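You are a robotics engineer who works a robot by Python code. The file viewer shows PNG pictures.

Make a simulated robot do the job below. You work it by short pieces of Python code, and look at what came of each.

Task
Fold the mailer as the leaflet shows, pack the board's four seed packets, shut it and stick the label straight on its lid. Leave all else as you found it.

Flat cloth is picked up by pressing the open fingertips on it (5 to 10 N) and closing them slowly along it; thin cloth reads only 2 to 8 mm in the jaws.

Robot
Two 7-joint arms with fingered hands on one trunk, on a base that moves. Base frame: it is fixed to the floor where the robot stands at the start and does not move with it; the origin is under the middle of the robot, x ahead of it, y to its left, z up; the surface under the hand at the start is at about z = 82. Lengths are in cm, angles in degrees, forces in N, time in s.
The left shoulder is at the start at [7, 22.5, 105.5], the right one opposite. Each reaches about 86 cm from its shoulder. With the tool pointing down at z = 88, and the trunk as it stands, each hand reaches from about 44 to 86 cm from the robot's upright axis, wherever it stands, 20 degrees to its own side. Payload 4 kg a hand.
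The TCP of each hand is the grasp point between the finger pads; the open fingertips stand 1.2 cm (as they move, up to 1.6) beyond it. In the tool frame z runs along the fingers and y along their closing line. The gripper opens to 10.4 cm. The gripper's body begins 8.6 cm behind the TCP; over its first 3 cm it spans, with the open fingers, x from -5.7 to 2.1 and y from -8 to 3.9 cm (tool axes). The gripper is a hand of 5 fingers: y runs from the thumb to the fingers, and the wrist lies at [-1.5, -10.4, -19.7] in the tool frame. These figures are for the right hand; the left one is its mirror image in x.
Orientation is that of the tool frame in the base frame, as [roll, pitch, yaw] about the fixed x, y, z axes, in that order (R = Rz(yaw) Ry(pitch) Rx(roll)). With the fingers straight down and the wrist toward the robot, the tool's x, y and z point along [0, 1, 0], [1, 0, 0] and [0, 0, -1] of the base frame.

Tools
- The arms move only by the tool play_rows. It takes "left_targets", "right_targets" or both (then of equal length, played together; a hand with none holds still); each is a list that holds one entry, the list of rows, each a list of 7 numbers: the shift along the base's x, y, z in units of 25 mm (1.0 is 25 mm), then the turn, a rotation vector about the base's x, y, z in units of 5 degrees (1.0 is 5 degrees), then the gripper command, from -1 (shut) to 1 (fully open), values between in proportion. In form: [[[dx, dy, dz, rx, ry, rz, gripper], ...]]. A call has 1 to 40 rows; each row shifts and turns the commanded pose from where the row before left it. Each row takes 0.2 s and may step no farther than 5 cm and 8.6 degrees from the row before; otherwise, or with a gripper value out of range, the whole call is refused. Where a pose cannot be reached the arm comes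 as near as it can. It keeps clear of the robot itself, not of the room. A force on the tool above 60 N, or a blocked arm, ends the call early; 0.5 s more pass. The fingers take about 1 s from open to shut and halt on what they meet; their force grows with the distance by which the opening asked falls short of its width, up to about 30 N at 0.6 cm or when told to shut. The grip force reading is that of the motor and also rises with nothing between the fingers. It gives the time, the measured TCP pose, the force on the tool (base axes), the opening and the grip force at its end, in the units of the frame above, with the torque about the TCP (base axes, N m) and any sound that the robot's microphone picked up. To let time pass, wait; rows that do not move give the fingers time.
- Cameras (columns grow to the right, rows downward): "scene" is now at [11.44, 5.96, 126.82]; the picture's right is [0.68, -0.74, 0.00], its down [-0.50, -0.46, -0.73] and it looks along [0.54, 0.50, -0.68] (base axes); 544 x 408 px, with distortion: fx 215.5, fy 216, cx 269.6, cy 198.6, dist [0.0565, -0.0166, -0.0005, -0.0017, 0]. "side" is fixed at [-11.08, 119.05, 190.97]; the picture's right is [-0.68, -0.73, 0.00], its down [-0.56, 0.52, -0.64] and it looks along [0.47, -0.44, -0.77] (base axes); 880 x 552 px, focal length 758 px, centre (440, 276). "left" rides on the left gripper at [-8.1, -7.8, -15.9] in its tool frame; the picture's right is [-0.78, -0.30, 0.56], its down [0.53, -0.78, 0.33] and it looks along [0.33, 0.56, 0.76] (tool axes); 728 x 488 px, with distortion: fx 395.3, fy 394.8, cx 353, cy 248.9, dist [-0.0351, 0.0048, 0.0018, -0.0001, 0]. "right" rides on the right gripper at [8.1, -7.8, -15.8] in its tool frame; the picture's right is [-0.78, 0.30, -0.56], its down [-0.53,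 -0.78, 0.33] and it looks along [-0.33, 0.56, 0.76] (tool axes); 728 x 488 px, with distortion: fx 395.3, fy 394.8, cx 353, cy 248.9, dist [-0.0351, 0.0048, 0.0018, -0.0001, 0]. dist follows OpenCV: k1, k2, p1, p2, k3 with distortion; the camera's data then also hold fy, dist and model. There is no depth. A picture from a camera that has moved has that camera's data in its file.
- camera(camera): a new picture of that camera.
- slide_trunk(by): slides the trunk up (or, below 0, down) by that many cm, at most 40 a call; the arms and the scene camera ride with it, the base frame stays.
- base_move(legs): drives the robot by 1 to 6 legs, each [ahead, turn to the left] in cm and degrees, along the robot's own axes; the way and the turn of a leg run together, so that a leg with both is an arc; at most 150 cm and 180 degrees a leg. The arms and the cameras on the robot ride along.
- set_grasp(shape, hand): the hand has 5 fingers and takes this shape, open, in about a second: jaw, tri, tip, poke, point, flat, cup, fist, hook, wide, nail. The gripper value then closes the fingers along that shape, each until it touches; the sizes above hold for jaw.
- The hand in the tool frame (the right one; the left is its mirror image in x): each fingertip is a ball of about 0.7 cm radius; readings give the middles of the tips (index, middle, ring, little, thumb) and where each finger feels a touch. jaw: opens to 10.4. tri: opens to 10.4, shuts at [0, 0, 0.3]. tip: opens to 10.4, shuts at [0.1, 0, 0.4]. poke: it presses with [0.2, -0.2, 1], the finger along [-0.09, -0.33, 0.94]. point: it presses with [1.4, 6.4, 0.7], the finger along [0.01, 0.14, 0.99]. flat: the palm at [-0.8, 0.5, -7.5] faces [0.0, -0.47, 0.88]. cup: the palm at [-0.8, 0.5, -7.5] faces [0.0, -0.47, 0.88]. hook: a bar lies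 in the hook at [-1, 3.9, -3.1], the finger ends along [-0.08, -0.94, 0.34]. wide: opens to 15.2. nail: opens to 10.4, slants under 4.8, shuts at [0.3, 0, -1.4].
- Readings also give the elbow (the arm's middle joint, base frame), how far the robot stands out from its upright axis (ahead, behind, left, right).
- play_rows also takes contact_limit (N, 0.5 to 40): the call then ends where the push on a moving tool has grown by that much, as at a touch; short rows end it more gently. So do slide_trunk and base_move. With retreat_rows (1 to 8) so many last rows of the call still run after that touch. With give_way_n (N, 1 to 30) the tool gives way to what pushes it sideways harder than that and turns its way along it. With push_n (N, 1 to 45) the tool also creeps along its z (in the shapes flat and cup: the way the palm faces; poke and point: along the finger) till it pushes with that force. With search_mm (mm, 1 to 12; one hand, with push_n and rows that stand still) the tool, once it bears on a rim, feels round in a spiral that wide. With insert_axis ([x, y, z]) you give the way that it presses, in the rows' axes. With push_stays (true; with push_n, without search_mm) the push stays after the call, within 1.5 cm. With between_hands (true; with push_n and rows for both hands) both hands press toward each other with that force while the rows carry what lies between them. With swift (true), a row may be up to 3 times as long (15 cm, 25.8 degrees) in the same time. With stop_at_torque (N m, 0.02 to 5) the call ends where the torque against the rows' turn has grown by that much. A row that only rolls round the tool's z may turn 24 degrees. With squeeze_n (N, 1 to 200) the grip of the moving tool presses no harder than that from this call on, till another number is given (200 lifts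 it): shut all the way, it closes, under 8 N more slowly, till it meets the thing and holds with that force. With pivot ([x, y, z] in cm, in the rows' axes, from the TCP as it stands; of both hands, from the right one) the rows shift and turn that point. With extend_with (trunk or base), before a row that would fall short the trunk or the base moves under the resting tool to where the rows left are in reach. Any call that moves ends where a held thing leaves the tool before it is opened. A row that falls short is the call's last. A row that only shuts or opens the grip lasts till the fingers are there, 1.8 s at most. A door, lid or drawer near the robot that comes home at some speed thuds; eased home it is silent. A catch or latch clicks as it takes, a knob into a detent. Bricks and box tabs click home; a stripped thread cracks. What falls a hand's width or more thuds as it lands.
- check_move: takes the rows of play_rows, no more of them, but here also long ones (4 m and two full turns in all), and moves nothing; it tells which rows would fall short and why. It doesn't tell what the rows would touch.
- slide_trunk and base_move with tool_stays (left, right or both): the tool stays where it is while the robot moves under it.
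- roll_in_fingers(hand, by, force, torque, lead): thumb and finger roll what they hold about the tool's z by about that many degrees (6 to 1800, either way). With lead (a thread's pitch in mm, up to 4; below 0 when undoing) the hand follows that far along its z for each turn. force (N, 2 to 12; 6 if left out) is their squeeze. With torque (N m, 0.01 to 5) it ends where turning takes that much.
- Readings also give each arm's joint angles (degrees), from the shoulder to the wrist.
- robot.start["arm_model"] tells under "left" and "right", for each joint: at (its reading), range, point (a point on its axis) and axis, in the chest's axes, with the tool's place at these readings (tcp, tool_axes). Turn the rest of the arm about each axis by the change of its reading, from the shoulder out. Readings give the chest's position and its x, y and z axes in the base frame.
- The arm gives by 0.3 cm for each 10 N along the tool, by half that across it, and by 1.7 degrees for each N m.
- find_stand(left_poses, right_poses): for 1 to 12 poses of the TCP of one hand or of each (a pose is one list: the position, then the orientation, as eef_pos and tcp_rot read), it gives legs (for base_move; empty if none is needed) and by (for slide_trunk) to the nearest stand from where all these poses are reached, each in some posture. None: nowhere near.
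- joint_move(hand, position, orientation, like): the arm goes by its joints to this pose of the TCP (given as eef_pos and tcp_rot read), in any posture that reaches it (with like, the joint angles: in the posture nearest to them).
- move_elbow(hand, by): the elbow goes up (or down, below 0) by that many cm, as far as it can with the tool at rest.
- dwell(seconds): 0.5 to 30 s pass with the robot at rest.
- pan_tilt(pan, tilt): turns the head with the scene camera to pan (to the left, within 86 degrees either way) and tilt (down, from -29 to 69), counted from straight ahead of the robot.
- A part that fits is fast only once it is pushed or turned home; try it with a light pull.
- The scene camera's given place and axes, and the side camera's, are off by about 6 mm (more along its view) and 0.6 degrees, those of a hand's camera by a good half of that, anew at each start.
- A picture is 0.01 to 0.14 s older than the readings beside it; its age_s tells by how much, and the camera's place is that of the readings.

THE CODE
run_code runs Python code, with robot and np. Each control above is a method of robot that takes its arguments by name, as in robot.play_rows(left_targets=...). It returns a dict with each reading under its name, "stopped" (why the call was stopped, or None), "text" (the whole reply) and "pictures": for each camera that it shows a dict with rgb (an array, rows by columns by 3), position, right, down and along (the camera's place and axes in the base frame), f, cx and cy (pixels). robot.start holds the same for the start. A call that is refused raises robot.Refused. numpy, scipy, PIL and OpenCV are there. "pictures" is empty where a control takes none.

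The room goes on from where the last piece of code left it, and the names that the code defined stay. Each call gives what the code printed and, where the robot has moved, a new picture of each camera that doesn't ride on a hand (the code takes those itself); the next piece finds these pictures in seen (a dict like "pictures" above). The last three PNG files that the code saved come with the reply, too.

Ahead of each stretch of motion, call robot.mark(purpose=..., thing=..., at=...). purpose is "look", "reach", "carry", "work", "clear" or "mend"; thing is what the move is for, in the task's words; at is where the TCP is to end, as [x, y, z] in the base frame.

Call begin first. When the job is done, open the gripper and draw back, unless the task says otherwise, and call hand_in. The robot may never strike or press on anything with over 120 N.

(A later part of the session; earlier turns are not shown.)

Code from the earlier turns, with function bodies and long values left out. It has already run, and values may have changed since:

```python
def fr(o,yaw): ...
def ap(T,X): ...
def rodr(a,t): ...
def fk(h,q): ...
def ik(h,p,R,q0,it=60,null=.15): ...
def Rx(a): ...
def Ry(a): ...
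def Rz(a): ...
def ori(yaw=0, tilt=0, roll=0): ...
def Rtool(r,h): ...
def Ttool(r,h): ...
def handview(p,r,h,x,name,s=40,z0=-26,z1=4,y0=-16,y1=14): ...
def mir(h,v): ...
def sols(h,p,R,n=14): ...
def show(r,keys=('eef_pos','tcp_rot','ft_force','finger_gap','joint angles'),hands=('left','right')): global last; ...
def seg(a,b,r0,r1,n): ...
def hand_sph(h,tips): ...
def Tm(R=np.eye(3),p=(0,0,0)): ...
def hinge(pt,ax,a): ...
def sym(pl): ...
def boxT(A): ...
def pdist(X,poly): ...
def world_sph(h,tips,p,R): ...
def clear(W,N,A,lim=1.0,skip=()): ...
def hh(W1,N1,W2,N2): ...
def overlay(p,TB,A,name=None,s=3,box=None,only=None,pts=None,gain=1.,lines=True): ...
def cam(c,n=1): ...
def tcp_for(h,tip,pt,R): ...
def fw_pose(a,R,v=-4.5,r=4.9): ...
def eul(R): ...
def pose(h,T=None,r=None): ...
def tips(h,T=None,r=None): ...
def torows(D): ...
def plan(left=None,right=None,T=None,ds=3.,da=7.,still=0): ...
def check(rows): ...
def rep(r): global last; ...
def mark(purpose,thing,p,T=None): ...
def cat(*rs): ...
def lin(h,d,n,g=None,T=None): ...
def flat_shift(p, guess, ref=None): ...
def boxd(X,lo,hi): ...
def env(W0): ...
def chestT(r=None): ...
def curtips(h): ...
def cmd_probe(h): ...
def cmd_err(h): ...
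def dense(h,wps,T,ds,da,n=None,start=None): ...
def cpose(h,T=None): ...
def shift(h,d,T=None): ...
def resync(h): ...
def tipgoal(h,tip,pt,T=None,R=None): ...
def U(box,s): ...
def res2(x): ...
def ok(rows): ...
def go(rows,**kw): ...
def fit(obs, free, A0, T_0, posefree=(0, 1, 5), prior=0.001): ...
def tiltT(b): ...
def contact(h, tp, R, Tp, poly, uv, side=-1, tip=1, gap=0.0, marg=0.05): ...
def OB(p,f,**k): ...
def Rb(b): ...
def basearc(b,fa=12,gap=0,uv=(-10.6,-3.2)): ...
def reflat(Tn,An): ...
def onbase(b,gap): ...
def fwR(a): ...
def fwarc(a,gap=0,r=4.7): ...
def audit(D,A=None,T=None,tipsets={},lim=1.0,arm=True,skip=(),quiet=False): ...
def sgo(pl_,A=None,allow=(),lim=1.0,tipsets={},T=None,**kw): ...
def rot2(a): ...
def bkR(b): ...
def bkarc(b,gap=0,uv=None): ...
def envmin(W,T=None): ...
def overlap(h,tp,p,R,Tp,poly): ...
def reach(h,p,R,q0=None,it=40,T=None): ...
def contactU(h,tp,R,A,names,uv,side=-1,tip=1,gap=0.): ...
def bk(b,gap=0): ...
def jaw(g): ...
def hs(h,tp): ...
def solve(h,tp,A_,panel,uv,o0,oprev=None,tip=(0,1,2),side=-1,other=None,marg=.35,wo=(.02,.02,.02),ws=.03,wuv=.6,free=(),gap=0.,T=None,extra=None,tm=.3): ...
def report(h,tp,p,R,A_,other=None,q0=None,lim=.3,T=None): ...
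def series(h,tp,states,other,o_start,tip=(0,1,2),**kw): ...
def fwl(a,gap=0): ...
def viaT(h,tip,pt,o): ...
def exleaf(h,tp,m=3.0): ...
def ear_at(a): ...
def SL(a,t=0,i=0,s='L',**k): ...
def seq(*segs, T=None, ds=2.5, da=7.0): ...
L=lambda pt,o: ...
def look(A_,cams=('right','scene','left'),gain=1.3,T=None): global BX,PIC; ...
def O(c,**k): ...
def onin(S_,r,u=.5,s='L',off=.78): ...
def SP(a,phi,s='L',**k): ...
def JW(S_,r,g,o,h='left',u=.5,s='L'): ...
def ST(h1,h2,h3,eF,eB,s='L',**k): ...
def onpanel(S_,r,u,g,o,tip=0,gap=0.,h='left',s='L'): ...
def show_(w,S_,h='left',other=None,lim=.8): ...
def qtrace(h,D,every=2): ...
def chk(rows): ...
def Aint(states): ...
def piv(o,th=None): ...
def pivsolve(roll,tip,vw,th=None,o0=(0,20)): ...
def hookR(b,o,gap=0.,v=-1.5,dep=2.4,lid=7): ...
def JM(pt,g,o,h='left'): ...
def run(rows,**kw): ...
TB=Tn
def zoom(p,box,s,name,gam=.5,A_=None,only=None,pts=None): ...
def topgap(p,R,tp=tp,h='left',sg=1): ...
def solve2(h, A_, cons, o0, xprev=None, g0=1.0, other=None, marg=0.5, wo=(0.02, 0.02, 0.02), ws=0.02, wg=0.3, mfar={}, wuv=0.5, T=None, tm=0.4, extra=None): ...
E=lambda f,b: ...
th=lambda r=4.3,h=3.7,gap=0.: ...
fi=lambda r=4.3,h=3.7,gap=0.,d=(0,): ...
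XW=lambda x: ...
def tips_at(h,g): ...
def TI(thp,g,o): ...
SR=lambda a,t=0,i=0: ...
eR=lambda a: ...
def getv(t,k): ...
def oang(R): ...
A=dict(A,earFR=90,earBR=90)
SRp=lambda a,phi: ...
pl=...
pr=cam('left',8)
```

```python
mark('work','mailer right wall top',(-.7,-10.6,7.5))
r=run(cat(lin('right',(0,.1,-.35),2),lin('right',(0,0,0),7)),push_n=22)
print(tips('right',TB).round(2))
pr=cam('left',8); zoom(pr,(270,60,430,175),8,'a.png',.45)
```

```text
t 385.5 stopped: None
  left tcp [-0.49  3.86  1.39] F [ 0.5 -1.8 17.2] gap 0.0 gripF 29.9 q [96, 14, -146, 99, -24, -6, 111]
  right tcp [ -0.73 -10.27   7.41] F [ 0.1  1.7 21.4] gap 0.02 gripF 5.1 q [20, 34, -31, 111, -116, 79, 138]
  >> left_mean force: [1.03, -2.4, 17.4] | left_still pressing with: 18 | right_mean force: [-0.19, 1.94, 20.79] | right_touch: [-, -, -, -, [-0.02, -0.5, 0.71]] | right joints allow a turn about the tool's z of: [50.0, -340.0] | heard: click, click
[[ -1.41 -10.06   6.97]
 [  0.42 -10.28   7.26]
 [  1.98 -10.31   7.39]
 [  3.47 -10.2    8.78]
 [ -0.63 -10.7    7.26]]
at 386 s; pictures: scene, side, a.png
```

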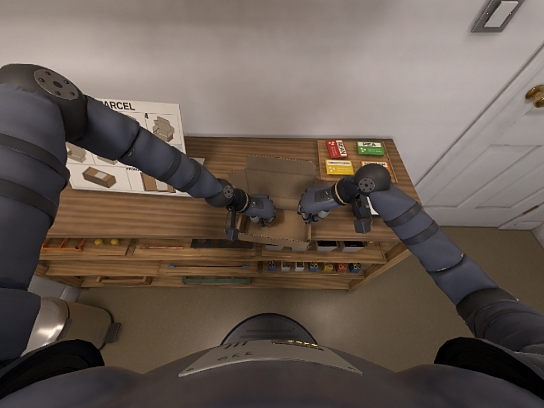

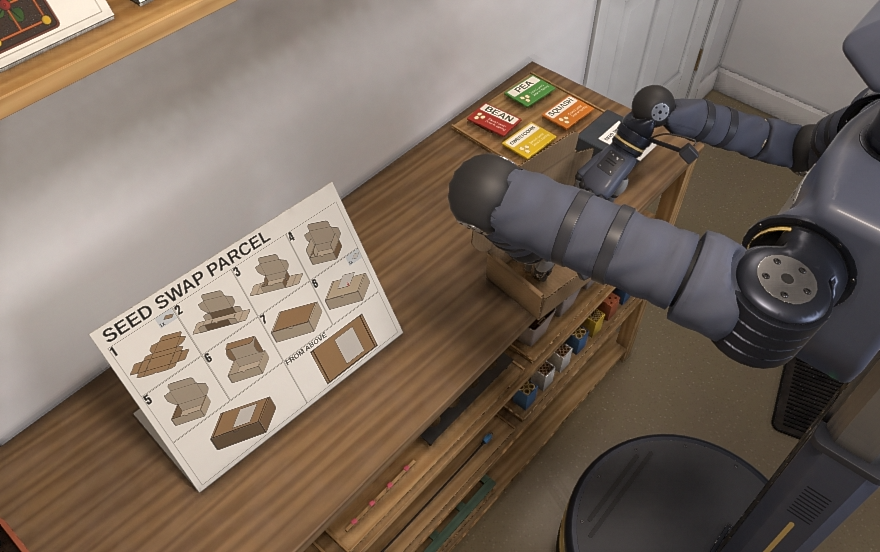

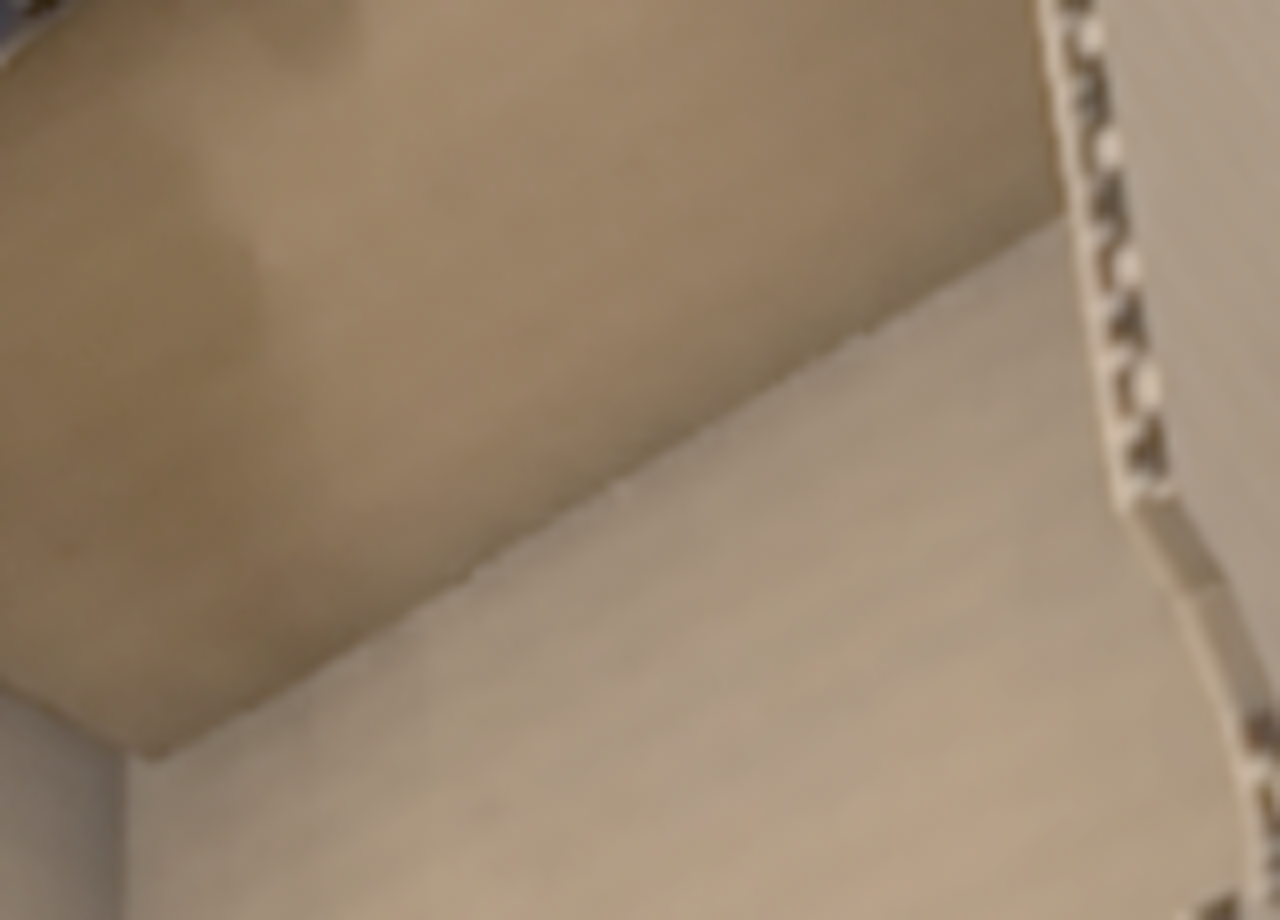

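```python
A=dict(A,sideR=90,topR=90,innerR=90,earFR=90,earBR=90)
look(A,cams=('right','scene','left'))
```

```text
{'right': ((173, 0, 728, 488), 2.254), 'scene': ((211, 139, 348, 264), 6), 'left': ((0, 0, 547, 488), 2.254)}
at 386 s; pictures: a.png, b.png, c.png
```

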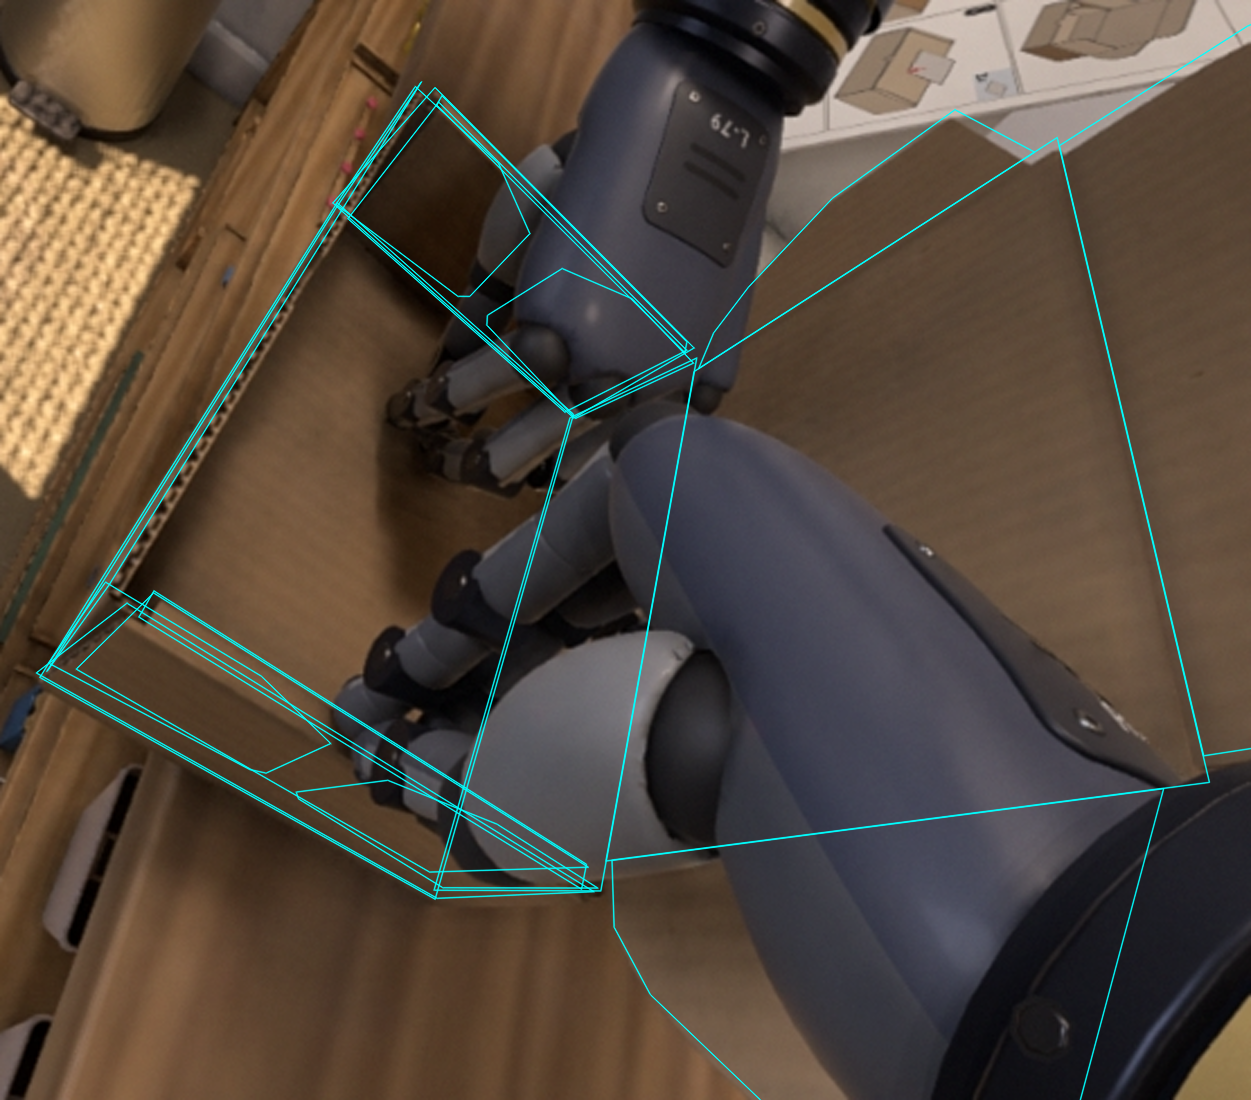

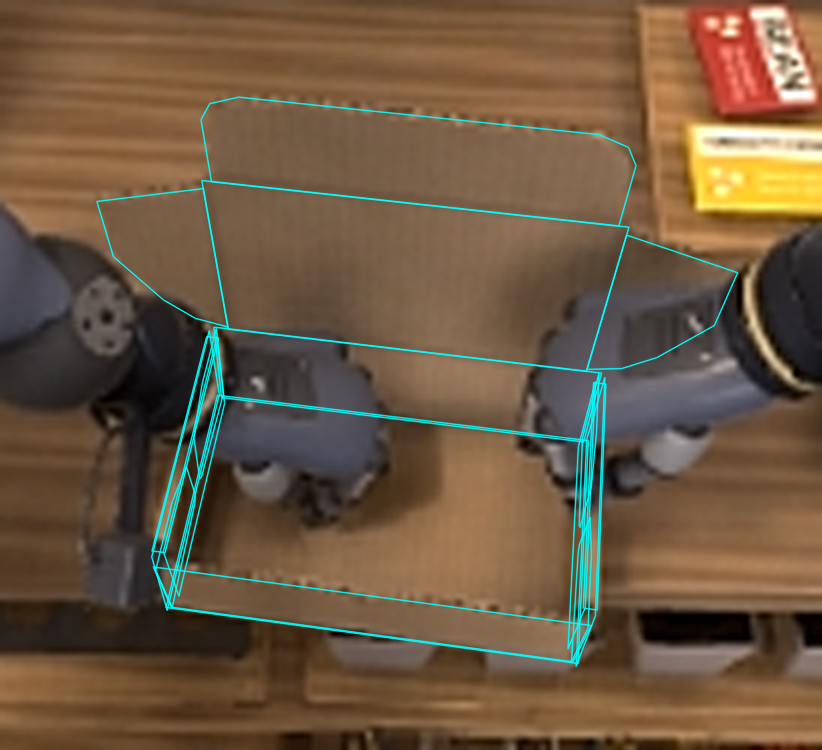

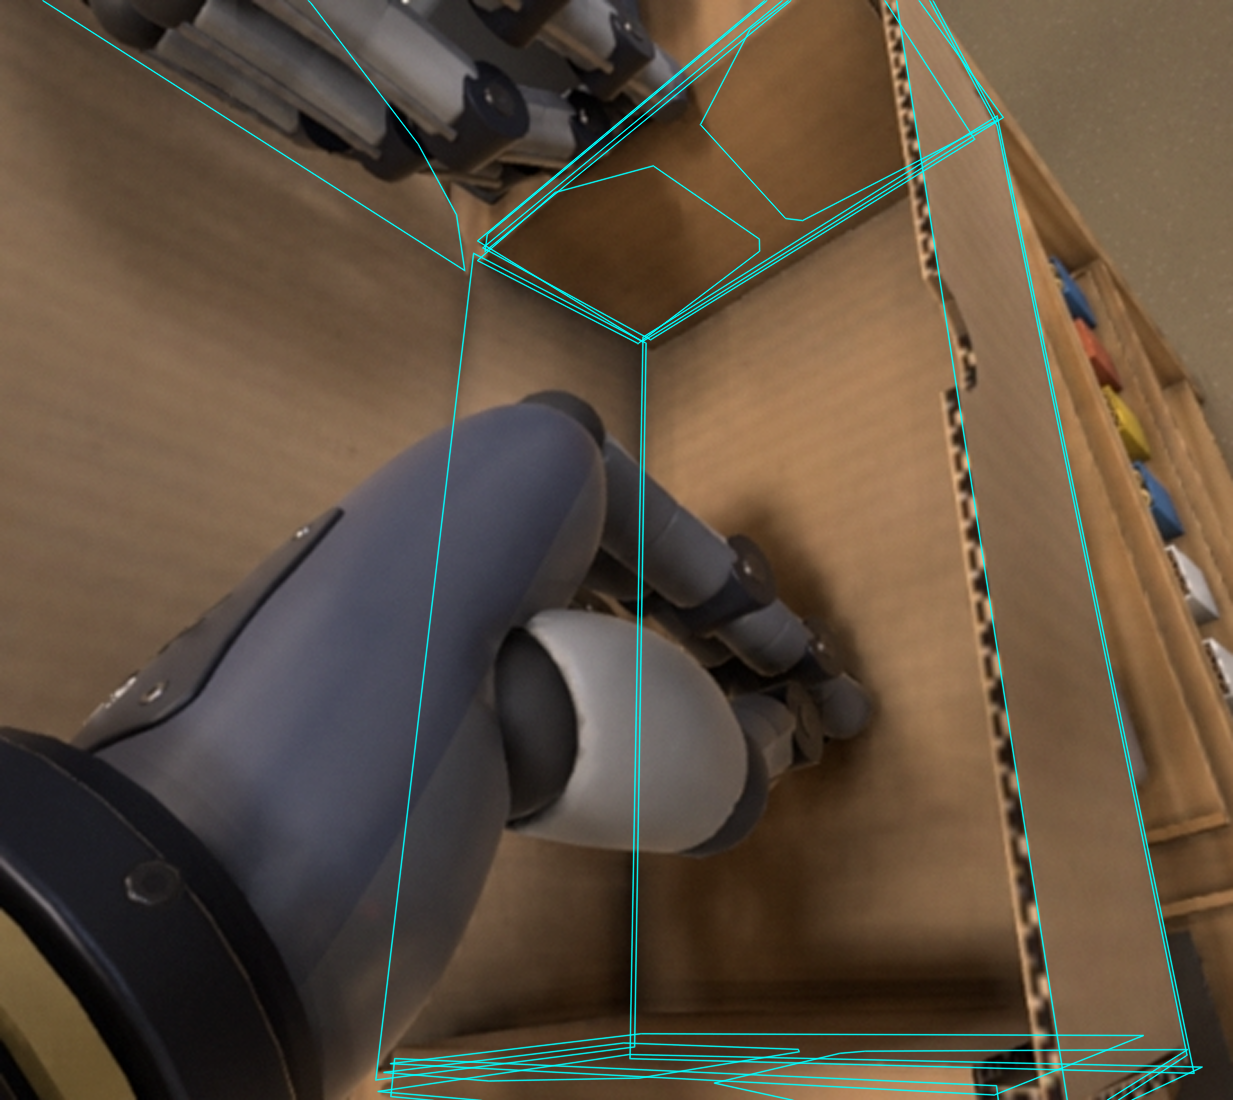

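```python
A=dict(A,front=86,back=86,lid=8); print(curtips('right').round(2).tolist(),curtips('left').round(2).tolist())
OL=world_sph('left',curtips('left'),*pose('left',TB))
DR=lambda d,l=0,s='R':dict(A,**{'dust'+s:d,'lid':A['lid']+l})
uvd=(19.6,-13.95)
st=[(DR(0,0),'dustR',uvd,(98,45,0)),(DR(30,3),'dustR',uvd,(98,45,0)),(DR(60,3),'dustR',uvd,(95,45,0)),(DR(90,0),'dustR',uvd,(82,48,0)),(DR(118,-3),'dustR',uvd,(58,50,0)),(DR(143,-7),'dustR',uvd,(35,50,0)),(DR(166,-10),'dustR',uvd,(16,50,0))]
WD=series('right',jaw(-1),st,OL,(98,45,0),tip=(0,4),wo=(.05,.05,.05))
for p,R in WD: print((jaw(-1)@R.T+p).round(1).tolist())
```

```text
[[0.7, 0.22, 0.41], [-1.14, -0.01, 0.2], [-2.7, -0.05, 0.15], [-4.26, 0.05, -1.17], [-0.09, -0.43, 0.16]] [[0.57, -0.05, 0.41], [-1.05, 0.51, 0.37], [-2.8, 0.3, -0.04], [-4.32, 0.69, -1.13], [-0.15, 0.23, 0.01]]
{'dustR': 0} ori [99. 46.  7.] cost 0.09   tcp [  8.1 -14.5  12.7] {'dustR': (-0.02, 'index')} {} hh 14.6 [34, 38, -34, 66, -49, 82, 91] 
{'dustR': 30} ori [98. 45.  2.] cost 0.02   tcp [  5.6 -14.4  12.4] {'dustR': (-0.05, 'index')} {} hh 13.6 [32, 46, -43, 75, -40, 73, 84] 
{'dustR': 60} ori [96. 46.  1.] cost 0.01   tcp [  3.7 -13.2  12.2] {'dustR': (-0.07, 'index')} {} hh 12.0 [31, 50, -48, 82, -35, 65, 80] 
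{'dustR': 90} ori [77. 53.  2.] cost 0.30   tcp [  2.9 -11.4  12.2] {'dustR': (0.01, 'index')} {} hh 10.1 [14, 53, -41, 96, -22, 42, 68] 
{'dustR': 118} ori [52. 57.  1.] cost 0.48   tcp [ 2.9 -9.4 12.4] {'dustR': (0.03, 'index')} {} hh 8.4 [-7, 42, -26, 111, -13, 14, 48] 
{'dustR': 143} ori [28. 56.  1.] cost 0.46   tcp [ 3.9 -7.7 12.6] {'dustR': (0.03, 'index')} {} hh 7.5 [-18, 15, -17, 118, -24, -4, 33] 
{'dustR': 166} ori [ 7. 55. -1.] cost 0.47   tcp [ 5.4 -6.5 12.7] {'dustR': (0.04, 'index')} {} hh 4.9 [-24, -22, -9, 115, -46, -2, 21] 
[[7.4, -13.9, 13.0], [9.1, -13.6, 12.8], [10.7, -13.6, 12.9], [12.4, -14.0, 13.7], [8.1, -14.9, 11.9]]
[[4.9, -13.7, 12.6], [6.5, -13.5, 12.6], [8.2, -13.5, 12.9], [9.8, -14.0, 13.8], [5.6, -14.8, 11.6]]
[[3.1, -12.5, 12.4], [4.8, -12.3, 12.4], [6.4, -12.4, 12.7], [8.0, -12.9, 13.6], [3.8, -13.5, 11.4]]
[[2.5, -10.5, 12.5], [4.1, -10.9, 12.5], [5.6, -11.5, 12.8], [6.9, -12.7, 13.6], [2.8, -11.6, 11.4]]
[[2.9, -8.5, 12.8], [4.2, -9.5, 12.7], [5.3, -10.7, 13.0], [6.0, -12.4, 13.8], [2.8, -9.6, 11.6]]
[[4.3, -6.9, 13.0], [5.1, -8.4, 13.0], [5.6, -9.9, 13.3], [5.5, -11.7, 14.1], [3.8, -7.8, 11.8]]
[[6.0, -5.9, 13.0], [6.2, -7.5, 13.0], [6.1, -9.2, 13.4], [5.4, -10.7, 14.2], [5.1, -6.6, 11.9]]
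at 386 s; pictures: none, as the robot has not moved
```

```python
ap_=[((-.7,-11.2,9),ori(90,4,-1)),((.5,-16.5,11.8),ori(92,25,0)),((4,-18.6,12.8),ori(95,40,2)),((8.2,-18,12.8),ori(98,45,5)),(WD[0][0]+(1.0,-.5,0),WD[0][1])]
pl=plan(right=ap_,ds=2.6); print(qtrace('right',pl[1])); bad,w=audit(pl[1],A,lim=1.3); print(chk(pl[0]))
pl2=plan(right=ap_+WD,ds=3); print(qtrace('right',pl2[1])); print(chk(pl2[0]))
```

```text
[[20, -32, -115, 77, 137], [18, -27, -100, 73, 131], [14, -20, -80, 69, 115], [16, -18, -63, 74, 100], [26, -23, -54, 84, 93], [34, -30, -52, 86, 92]]
rows 10 {'right earFR': (-0.15, 'index', 0), 'right earBR': (-0.01, 'ring', 0), 'right sideR': (-0.61, 'ring', 0), 'right topR': (-0.67, 'ring', 0), 'right innerR': (-0.57, 'index', 0), 'right lid': (1.2, 'palm', 1), 'right dustR': (0.54, 'little', 4)}
every row is in reach
[[20, -32, -115, 77, 137], [17, -25, -97, 72, 128], [12, -18, -75, 70, 111], [17, -18, -59, 78, 97], [32, -26, -54, 87, 92], [26, -28, -52, 79, 90], [14, -25, -48, 63, 88], [3, -20, -45, 47, 85], [-6, -18, -46, 30, 81], [-12, -17, -48, 14, 75], [-15, -20, -52, -2, 69], [-18, -20, -60, -12, 63], [-20, -19, -81, -17, 67]]
every row is in reach
at 386 s; pictures: scene, side
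```

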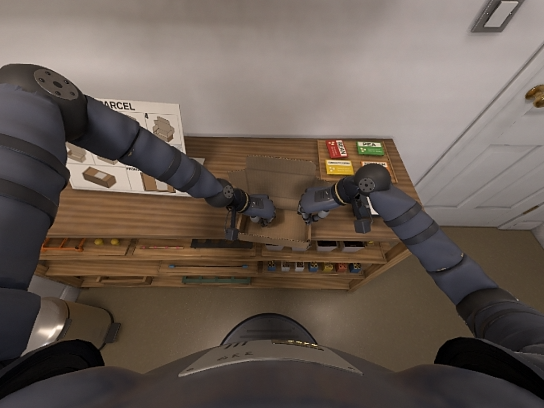

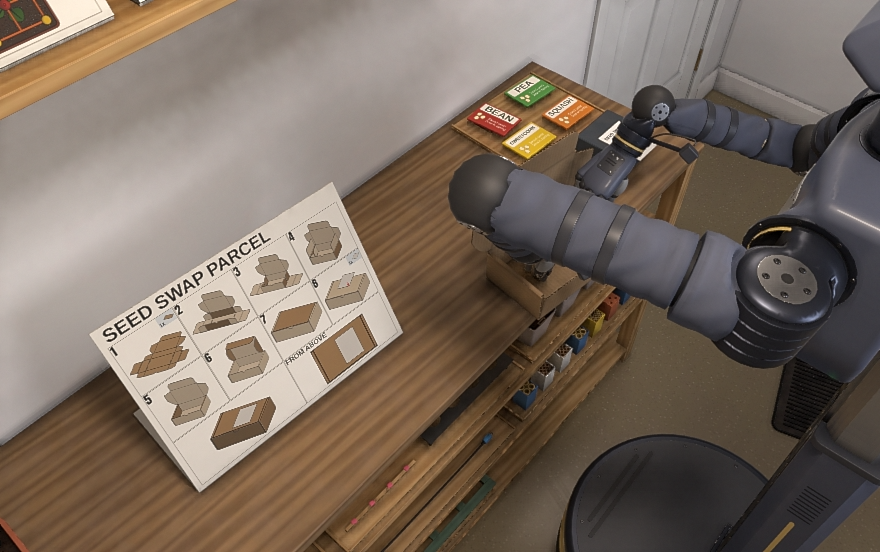

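```python
ap_=[((-.8,-11.2,9),ori(90,4,-1)),((-.5,-17,11.8),ori(92,25,0)),((3,-19.2,12.8),ori(95,40,2)),((8.2,-18.2,12.8),ori(98,45,5)),(WD[0][0]+(1.0,-.4,0),WD[0][1])]
mark('reach','mailer lid right flap',ap_[-1][0])
r=sgo(plan(right=ap_,ds=2.6),A,lim=1.3); print(tips('right',TB).round(2))
mark('work','mailer lid right flap',WD[2][0])
r=go(plan(right=WD[:3],ds=1.0,still=1)[0],contact_limit=11); print(tips('right',TB).round(2))
look(DR(60,3),cams=('right','scene','left'))
```

```text
rows 10 {'right earFR': (-0.15, 'index', 0), 'right earBR': (-0.01, 'ring', 0), 'right sideR': (-0.61, 'ring', 0), 'right topR': (-0.67, 'ring', 0), 'right innerR': (-0.57, 'index', 0), 'right lid': (1.27, 'palm', 1), 'right dustR': (0.86, 'index', 10)}
t 388.1 stopped: None
  left tcp [-0.48  3.81  1.38] F [ 0.4 -1.9 19.4] gap 0.0 gripF 30.2 q [96, 14, -146, 99, -24, -6, 111]
  right tcp [  9.11 -14.9   12.73] F [ 0.3 -0.8 -0.6] gap 0.02 gripF 23.4 q [31, 28, -14, 63, -67, 93, 97]
  >> left_still pressing with: 18 | right joints allow a turn about the tool's z of: [60.0, -270.0]
[[  8.44 -14.54  12.71]
 [ 10.13 -14.39  12.52]
 [ 11.71 -14.08  12.59]
 [ 13.47 -14.75  13.46]
 [  9.27 -14.9   12.66]]
t 390.8 stopped: None
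  left tcp [-0.49  3.83  1.38] F [-0.6 -1.  17.7] gap 0.0 gripF 29.7 q [96, 14, -146, 99, -24, -6, 111]
  right tcp [  3.88 -13.3   12.24] F [ 2.8 -2.9 -0.1] gap 0.02 gripF 29.6 q [17, 30, -11, 83, -67, 84, 97]
  >> left_still pressing with: 18 | right joints allow a turn about the tool's z of: [60.0, -280.0]
[[  3.26 -13.23  12.04]
 [  5.07 -12.79  12.2 ]
 [  6.54 -12.75  12.45]
 [  8.15 -13.34  13.4 ]
 [  4.16 -13.18  12.38]]
{'right': ((41, 103, 503, 488), 2.814), 'scene': ((210, 143, 337, 264), 6), 'left': ((0, 0, 548, 488), 2.254)}
at 391 s; pictures: scene, side, a.png, b.png, c.png
```

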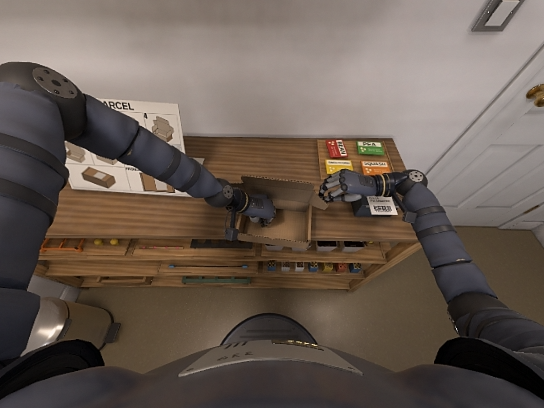

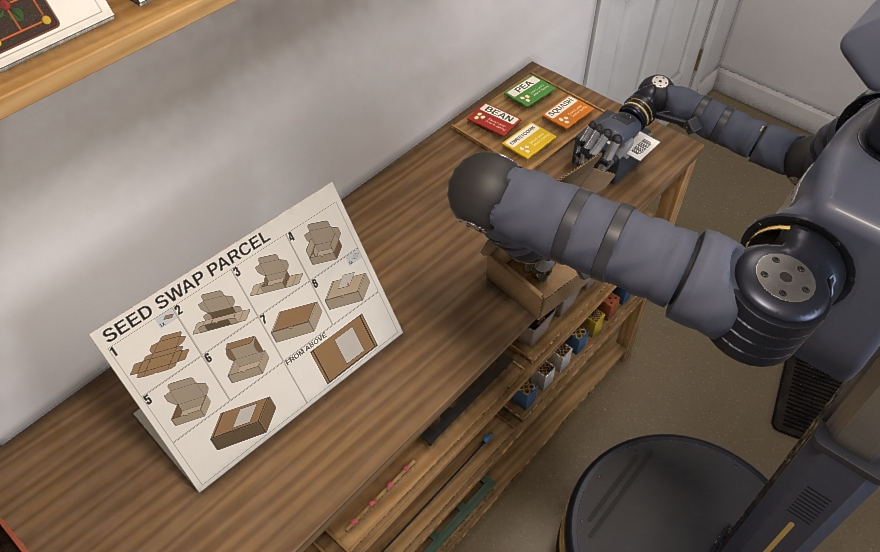

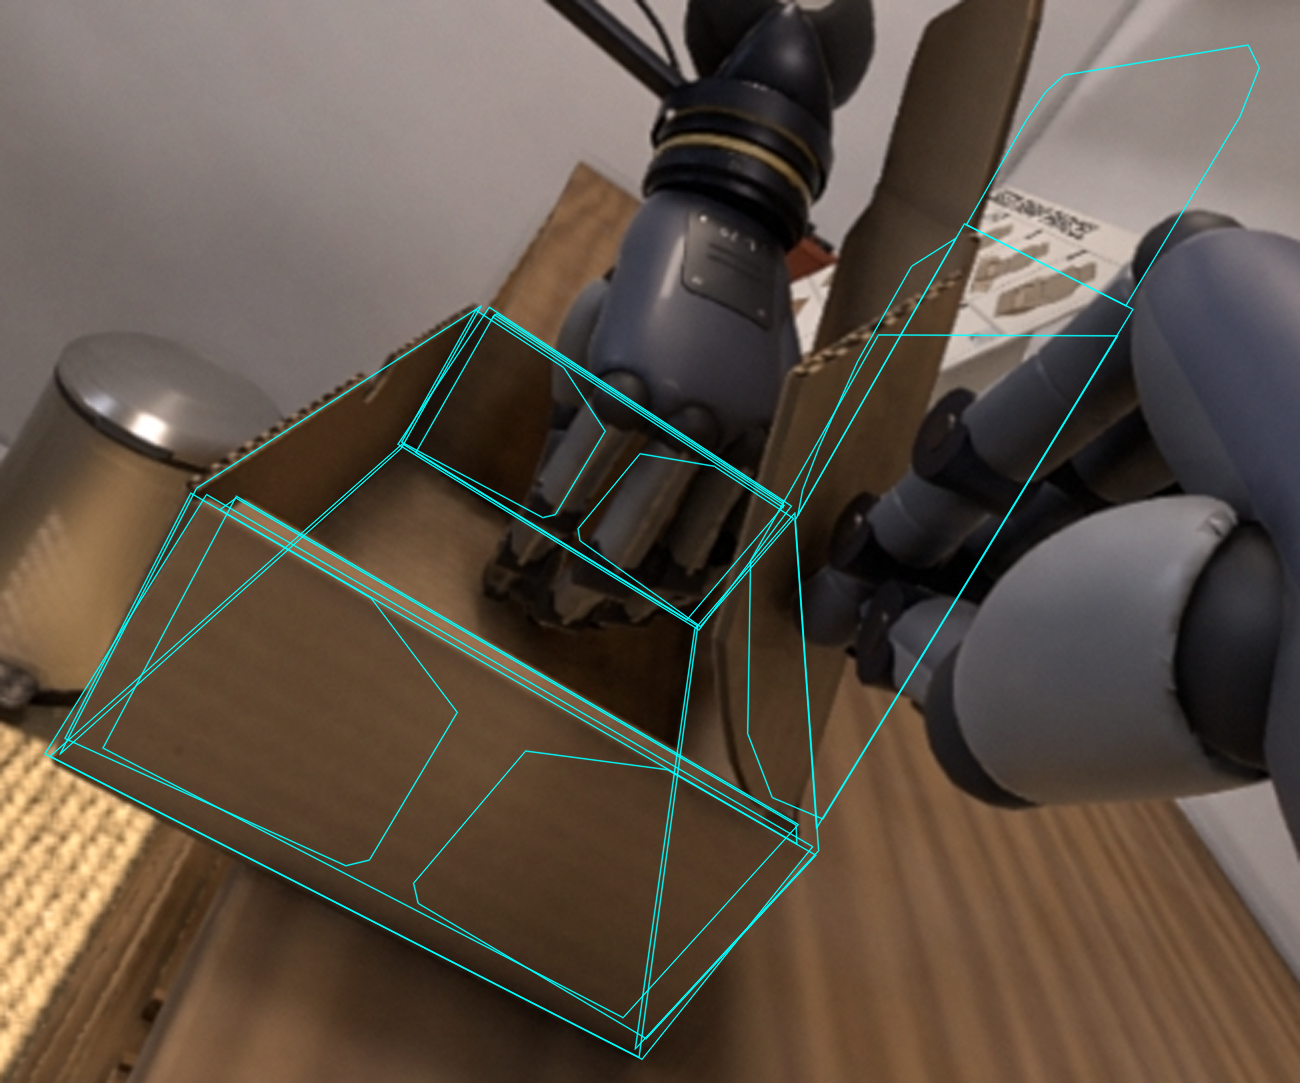

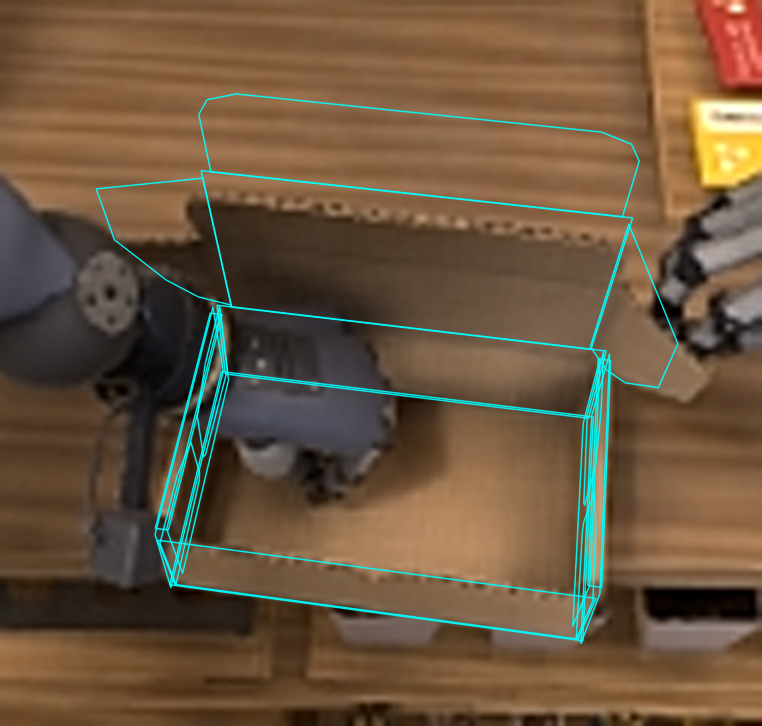

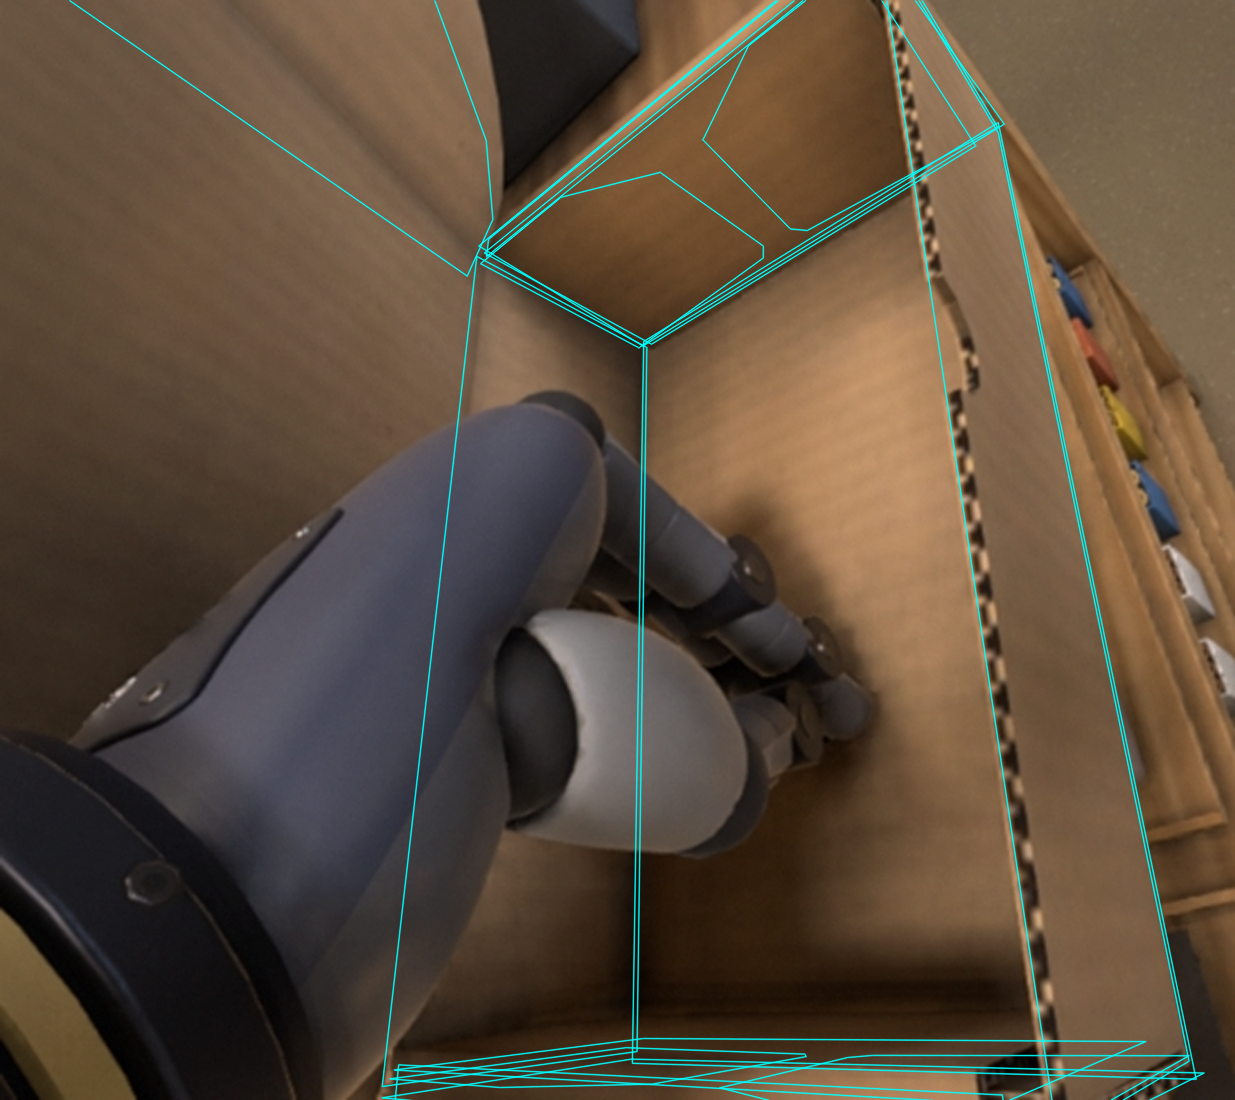

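```python
obs=O('right',dustR=(793,371),dustR2=(718,640),lidR=(982,228))+O('scene',dustR=(690,400))
_,A1=fit(obs,['lid','dustR','back'],dict(DR(45,14)),TB,posefree=(),prior=.02)
for c,n in zip(('right','scene'),'ab'): overlay(PIC[c],TB,A1,n+'.png',gain=1.3,box=BX[c][0],s=BX[c][1])
print(clear(*OL,A1,3))
```

```text
pose [0. 0. 0. 0. 0. 0.] {'lid': 15.4, 'dustR': 33.8, 'back': 93.3} res [1.9 2.4 3.2 3.7]
{'base': (0.23, 'index'), 'back': (1.16, 'little'), 'lid': (-0.07, 'palm'), 'tuck': (1.58, 'wrist'), 'earFL': (2.56, 'thumb'), 'sideL': (2.65, 'thumb'), 'topL': (2.01, 'thumb'), 'innerL': (2.01, 'thumb'), 'dustL': (1.41, 'wrist')}
at 391 s; pictures: a.png, b.png
```

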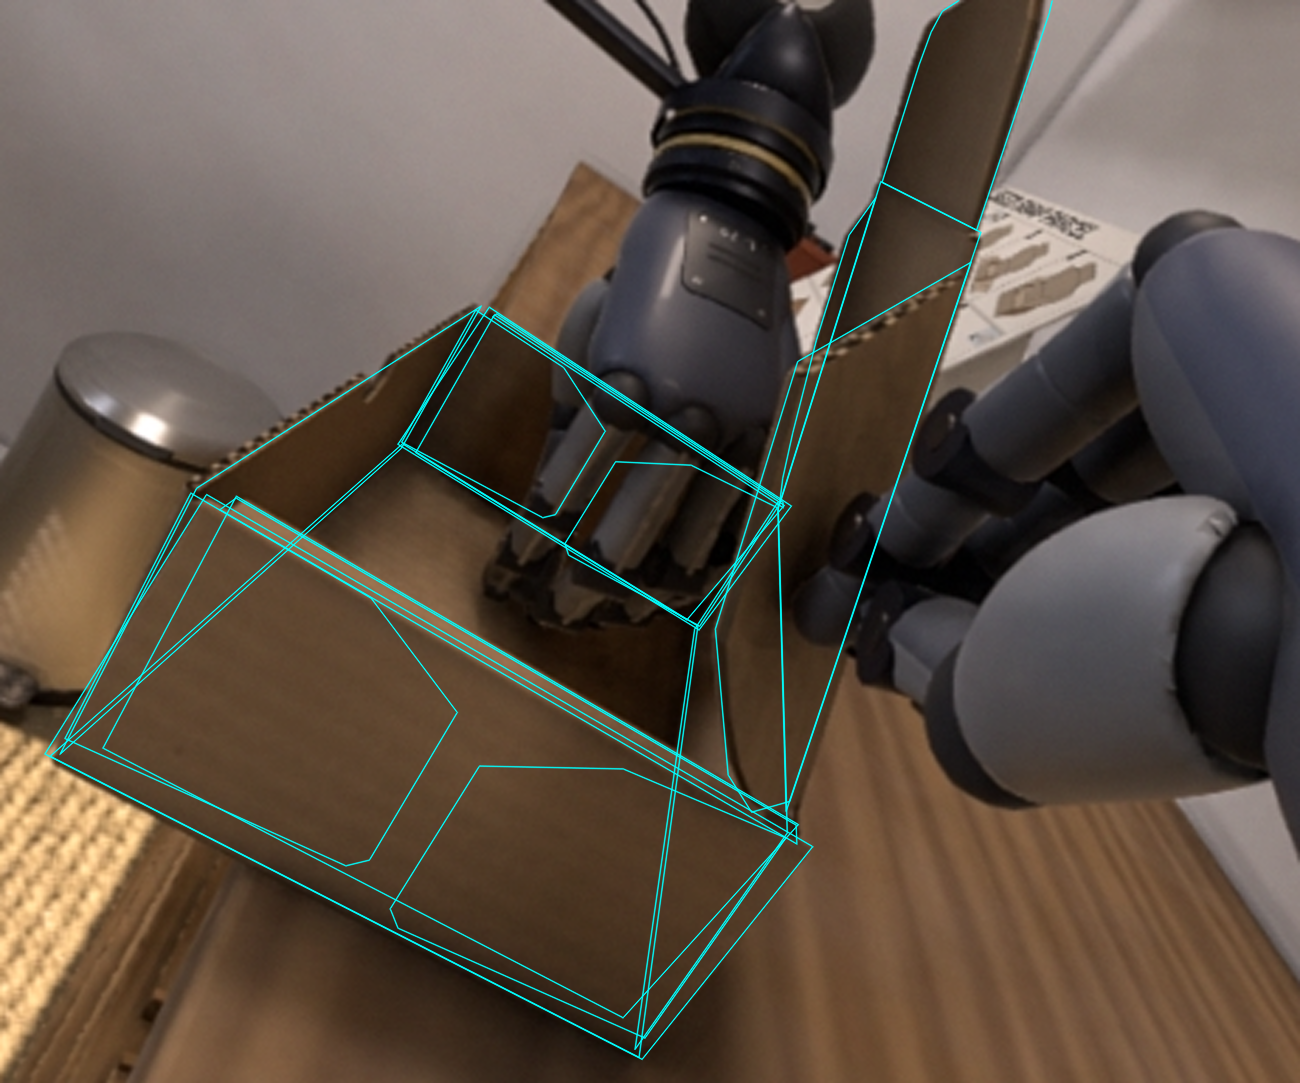

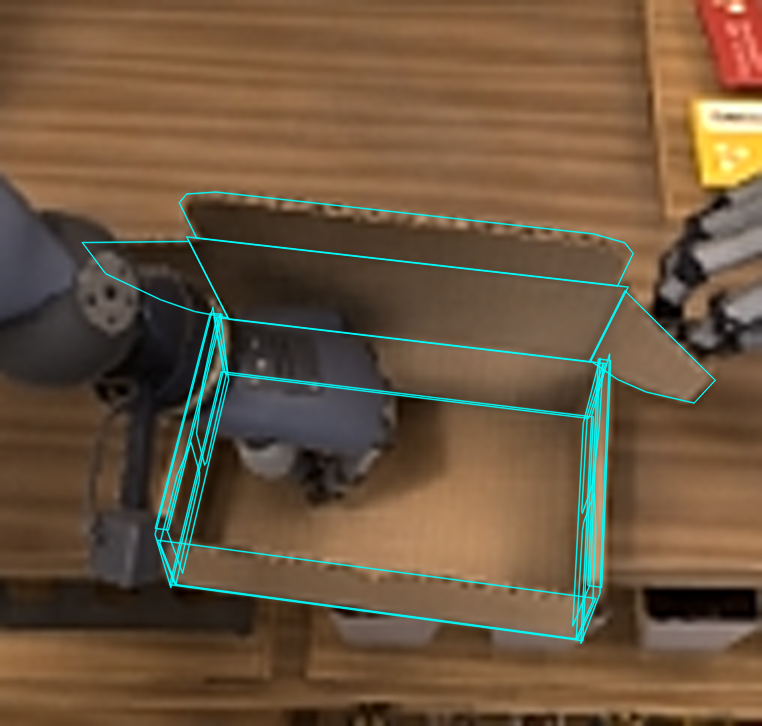

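```python
w=[((2.9,-12.3,12.3),ori(92,47,1)),((2.45,-10.9,12.4),ori(78,51,2)),((2.7,-9.2,12.5),ori(54,54,1))]
mark('work','mailer lid right flap',w[-1][0])
r=go(plan(right=w,ds=.8,da=5,still=1)[0],contact_limit=9); print(tips('right',TB).round(2))
look(DR(115,0),cams=('right','scene','left'))
```

```text
t 393.4 stopped: None
  left tcp [-0.34  3.87  1.22] F [-0.4  0.6 18. ] gap 0.0 gripF 30.2 q [96, 14, -146, 99, -24, -6, 110]
  right tcp [ 2.62 -9.39 12.46] F [-0.3 -4.3  0. ] gap 0.02 gripF 29.9 q [-13, 16, -1, 113, -84, 39, 104]
  >> left_still pressing with: 18 | right_touch: [-, [-1.64, 1.96, -0.26], -, -, -] | right joints allow a turn about the tool's z of: [40.0, -230.0]
[[  2.21  -8.9   12.29]
 [  3.84  -9.81  12.46]
 [  4.93 -10.79  12.7 ]
 [  5.65 -12.42  13.51]
 [  2.89  -9.5   12.61]]
{'right': ((0, 58, 505, 488), 2.558), 'scene': ((211, 140, 331, 264), 6), 'left': ((0, 0, 548, 488), 2.254)}
at 393 s; pictures: scene, side, a.png, b.png, c.png
```

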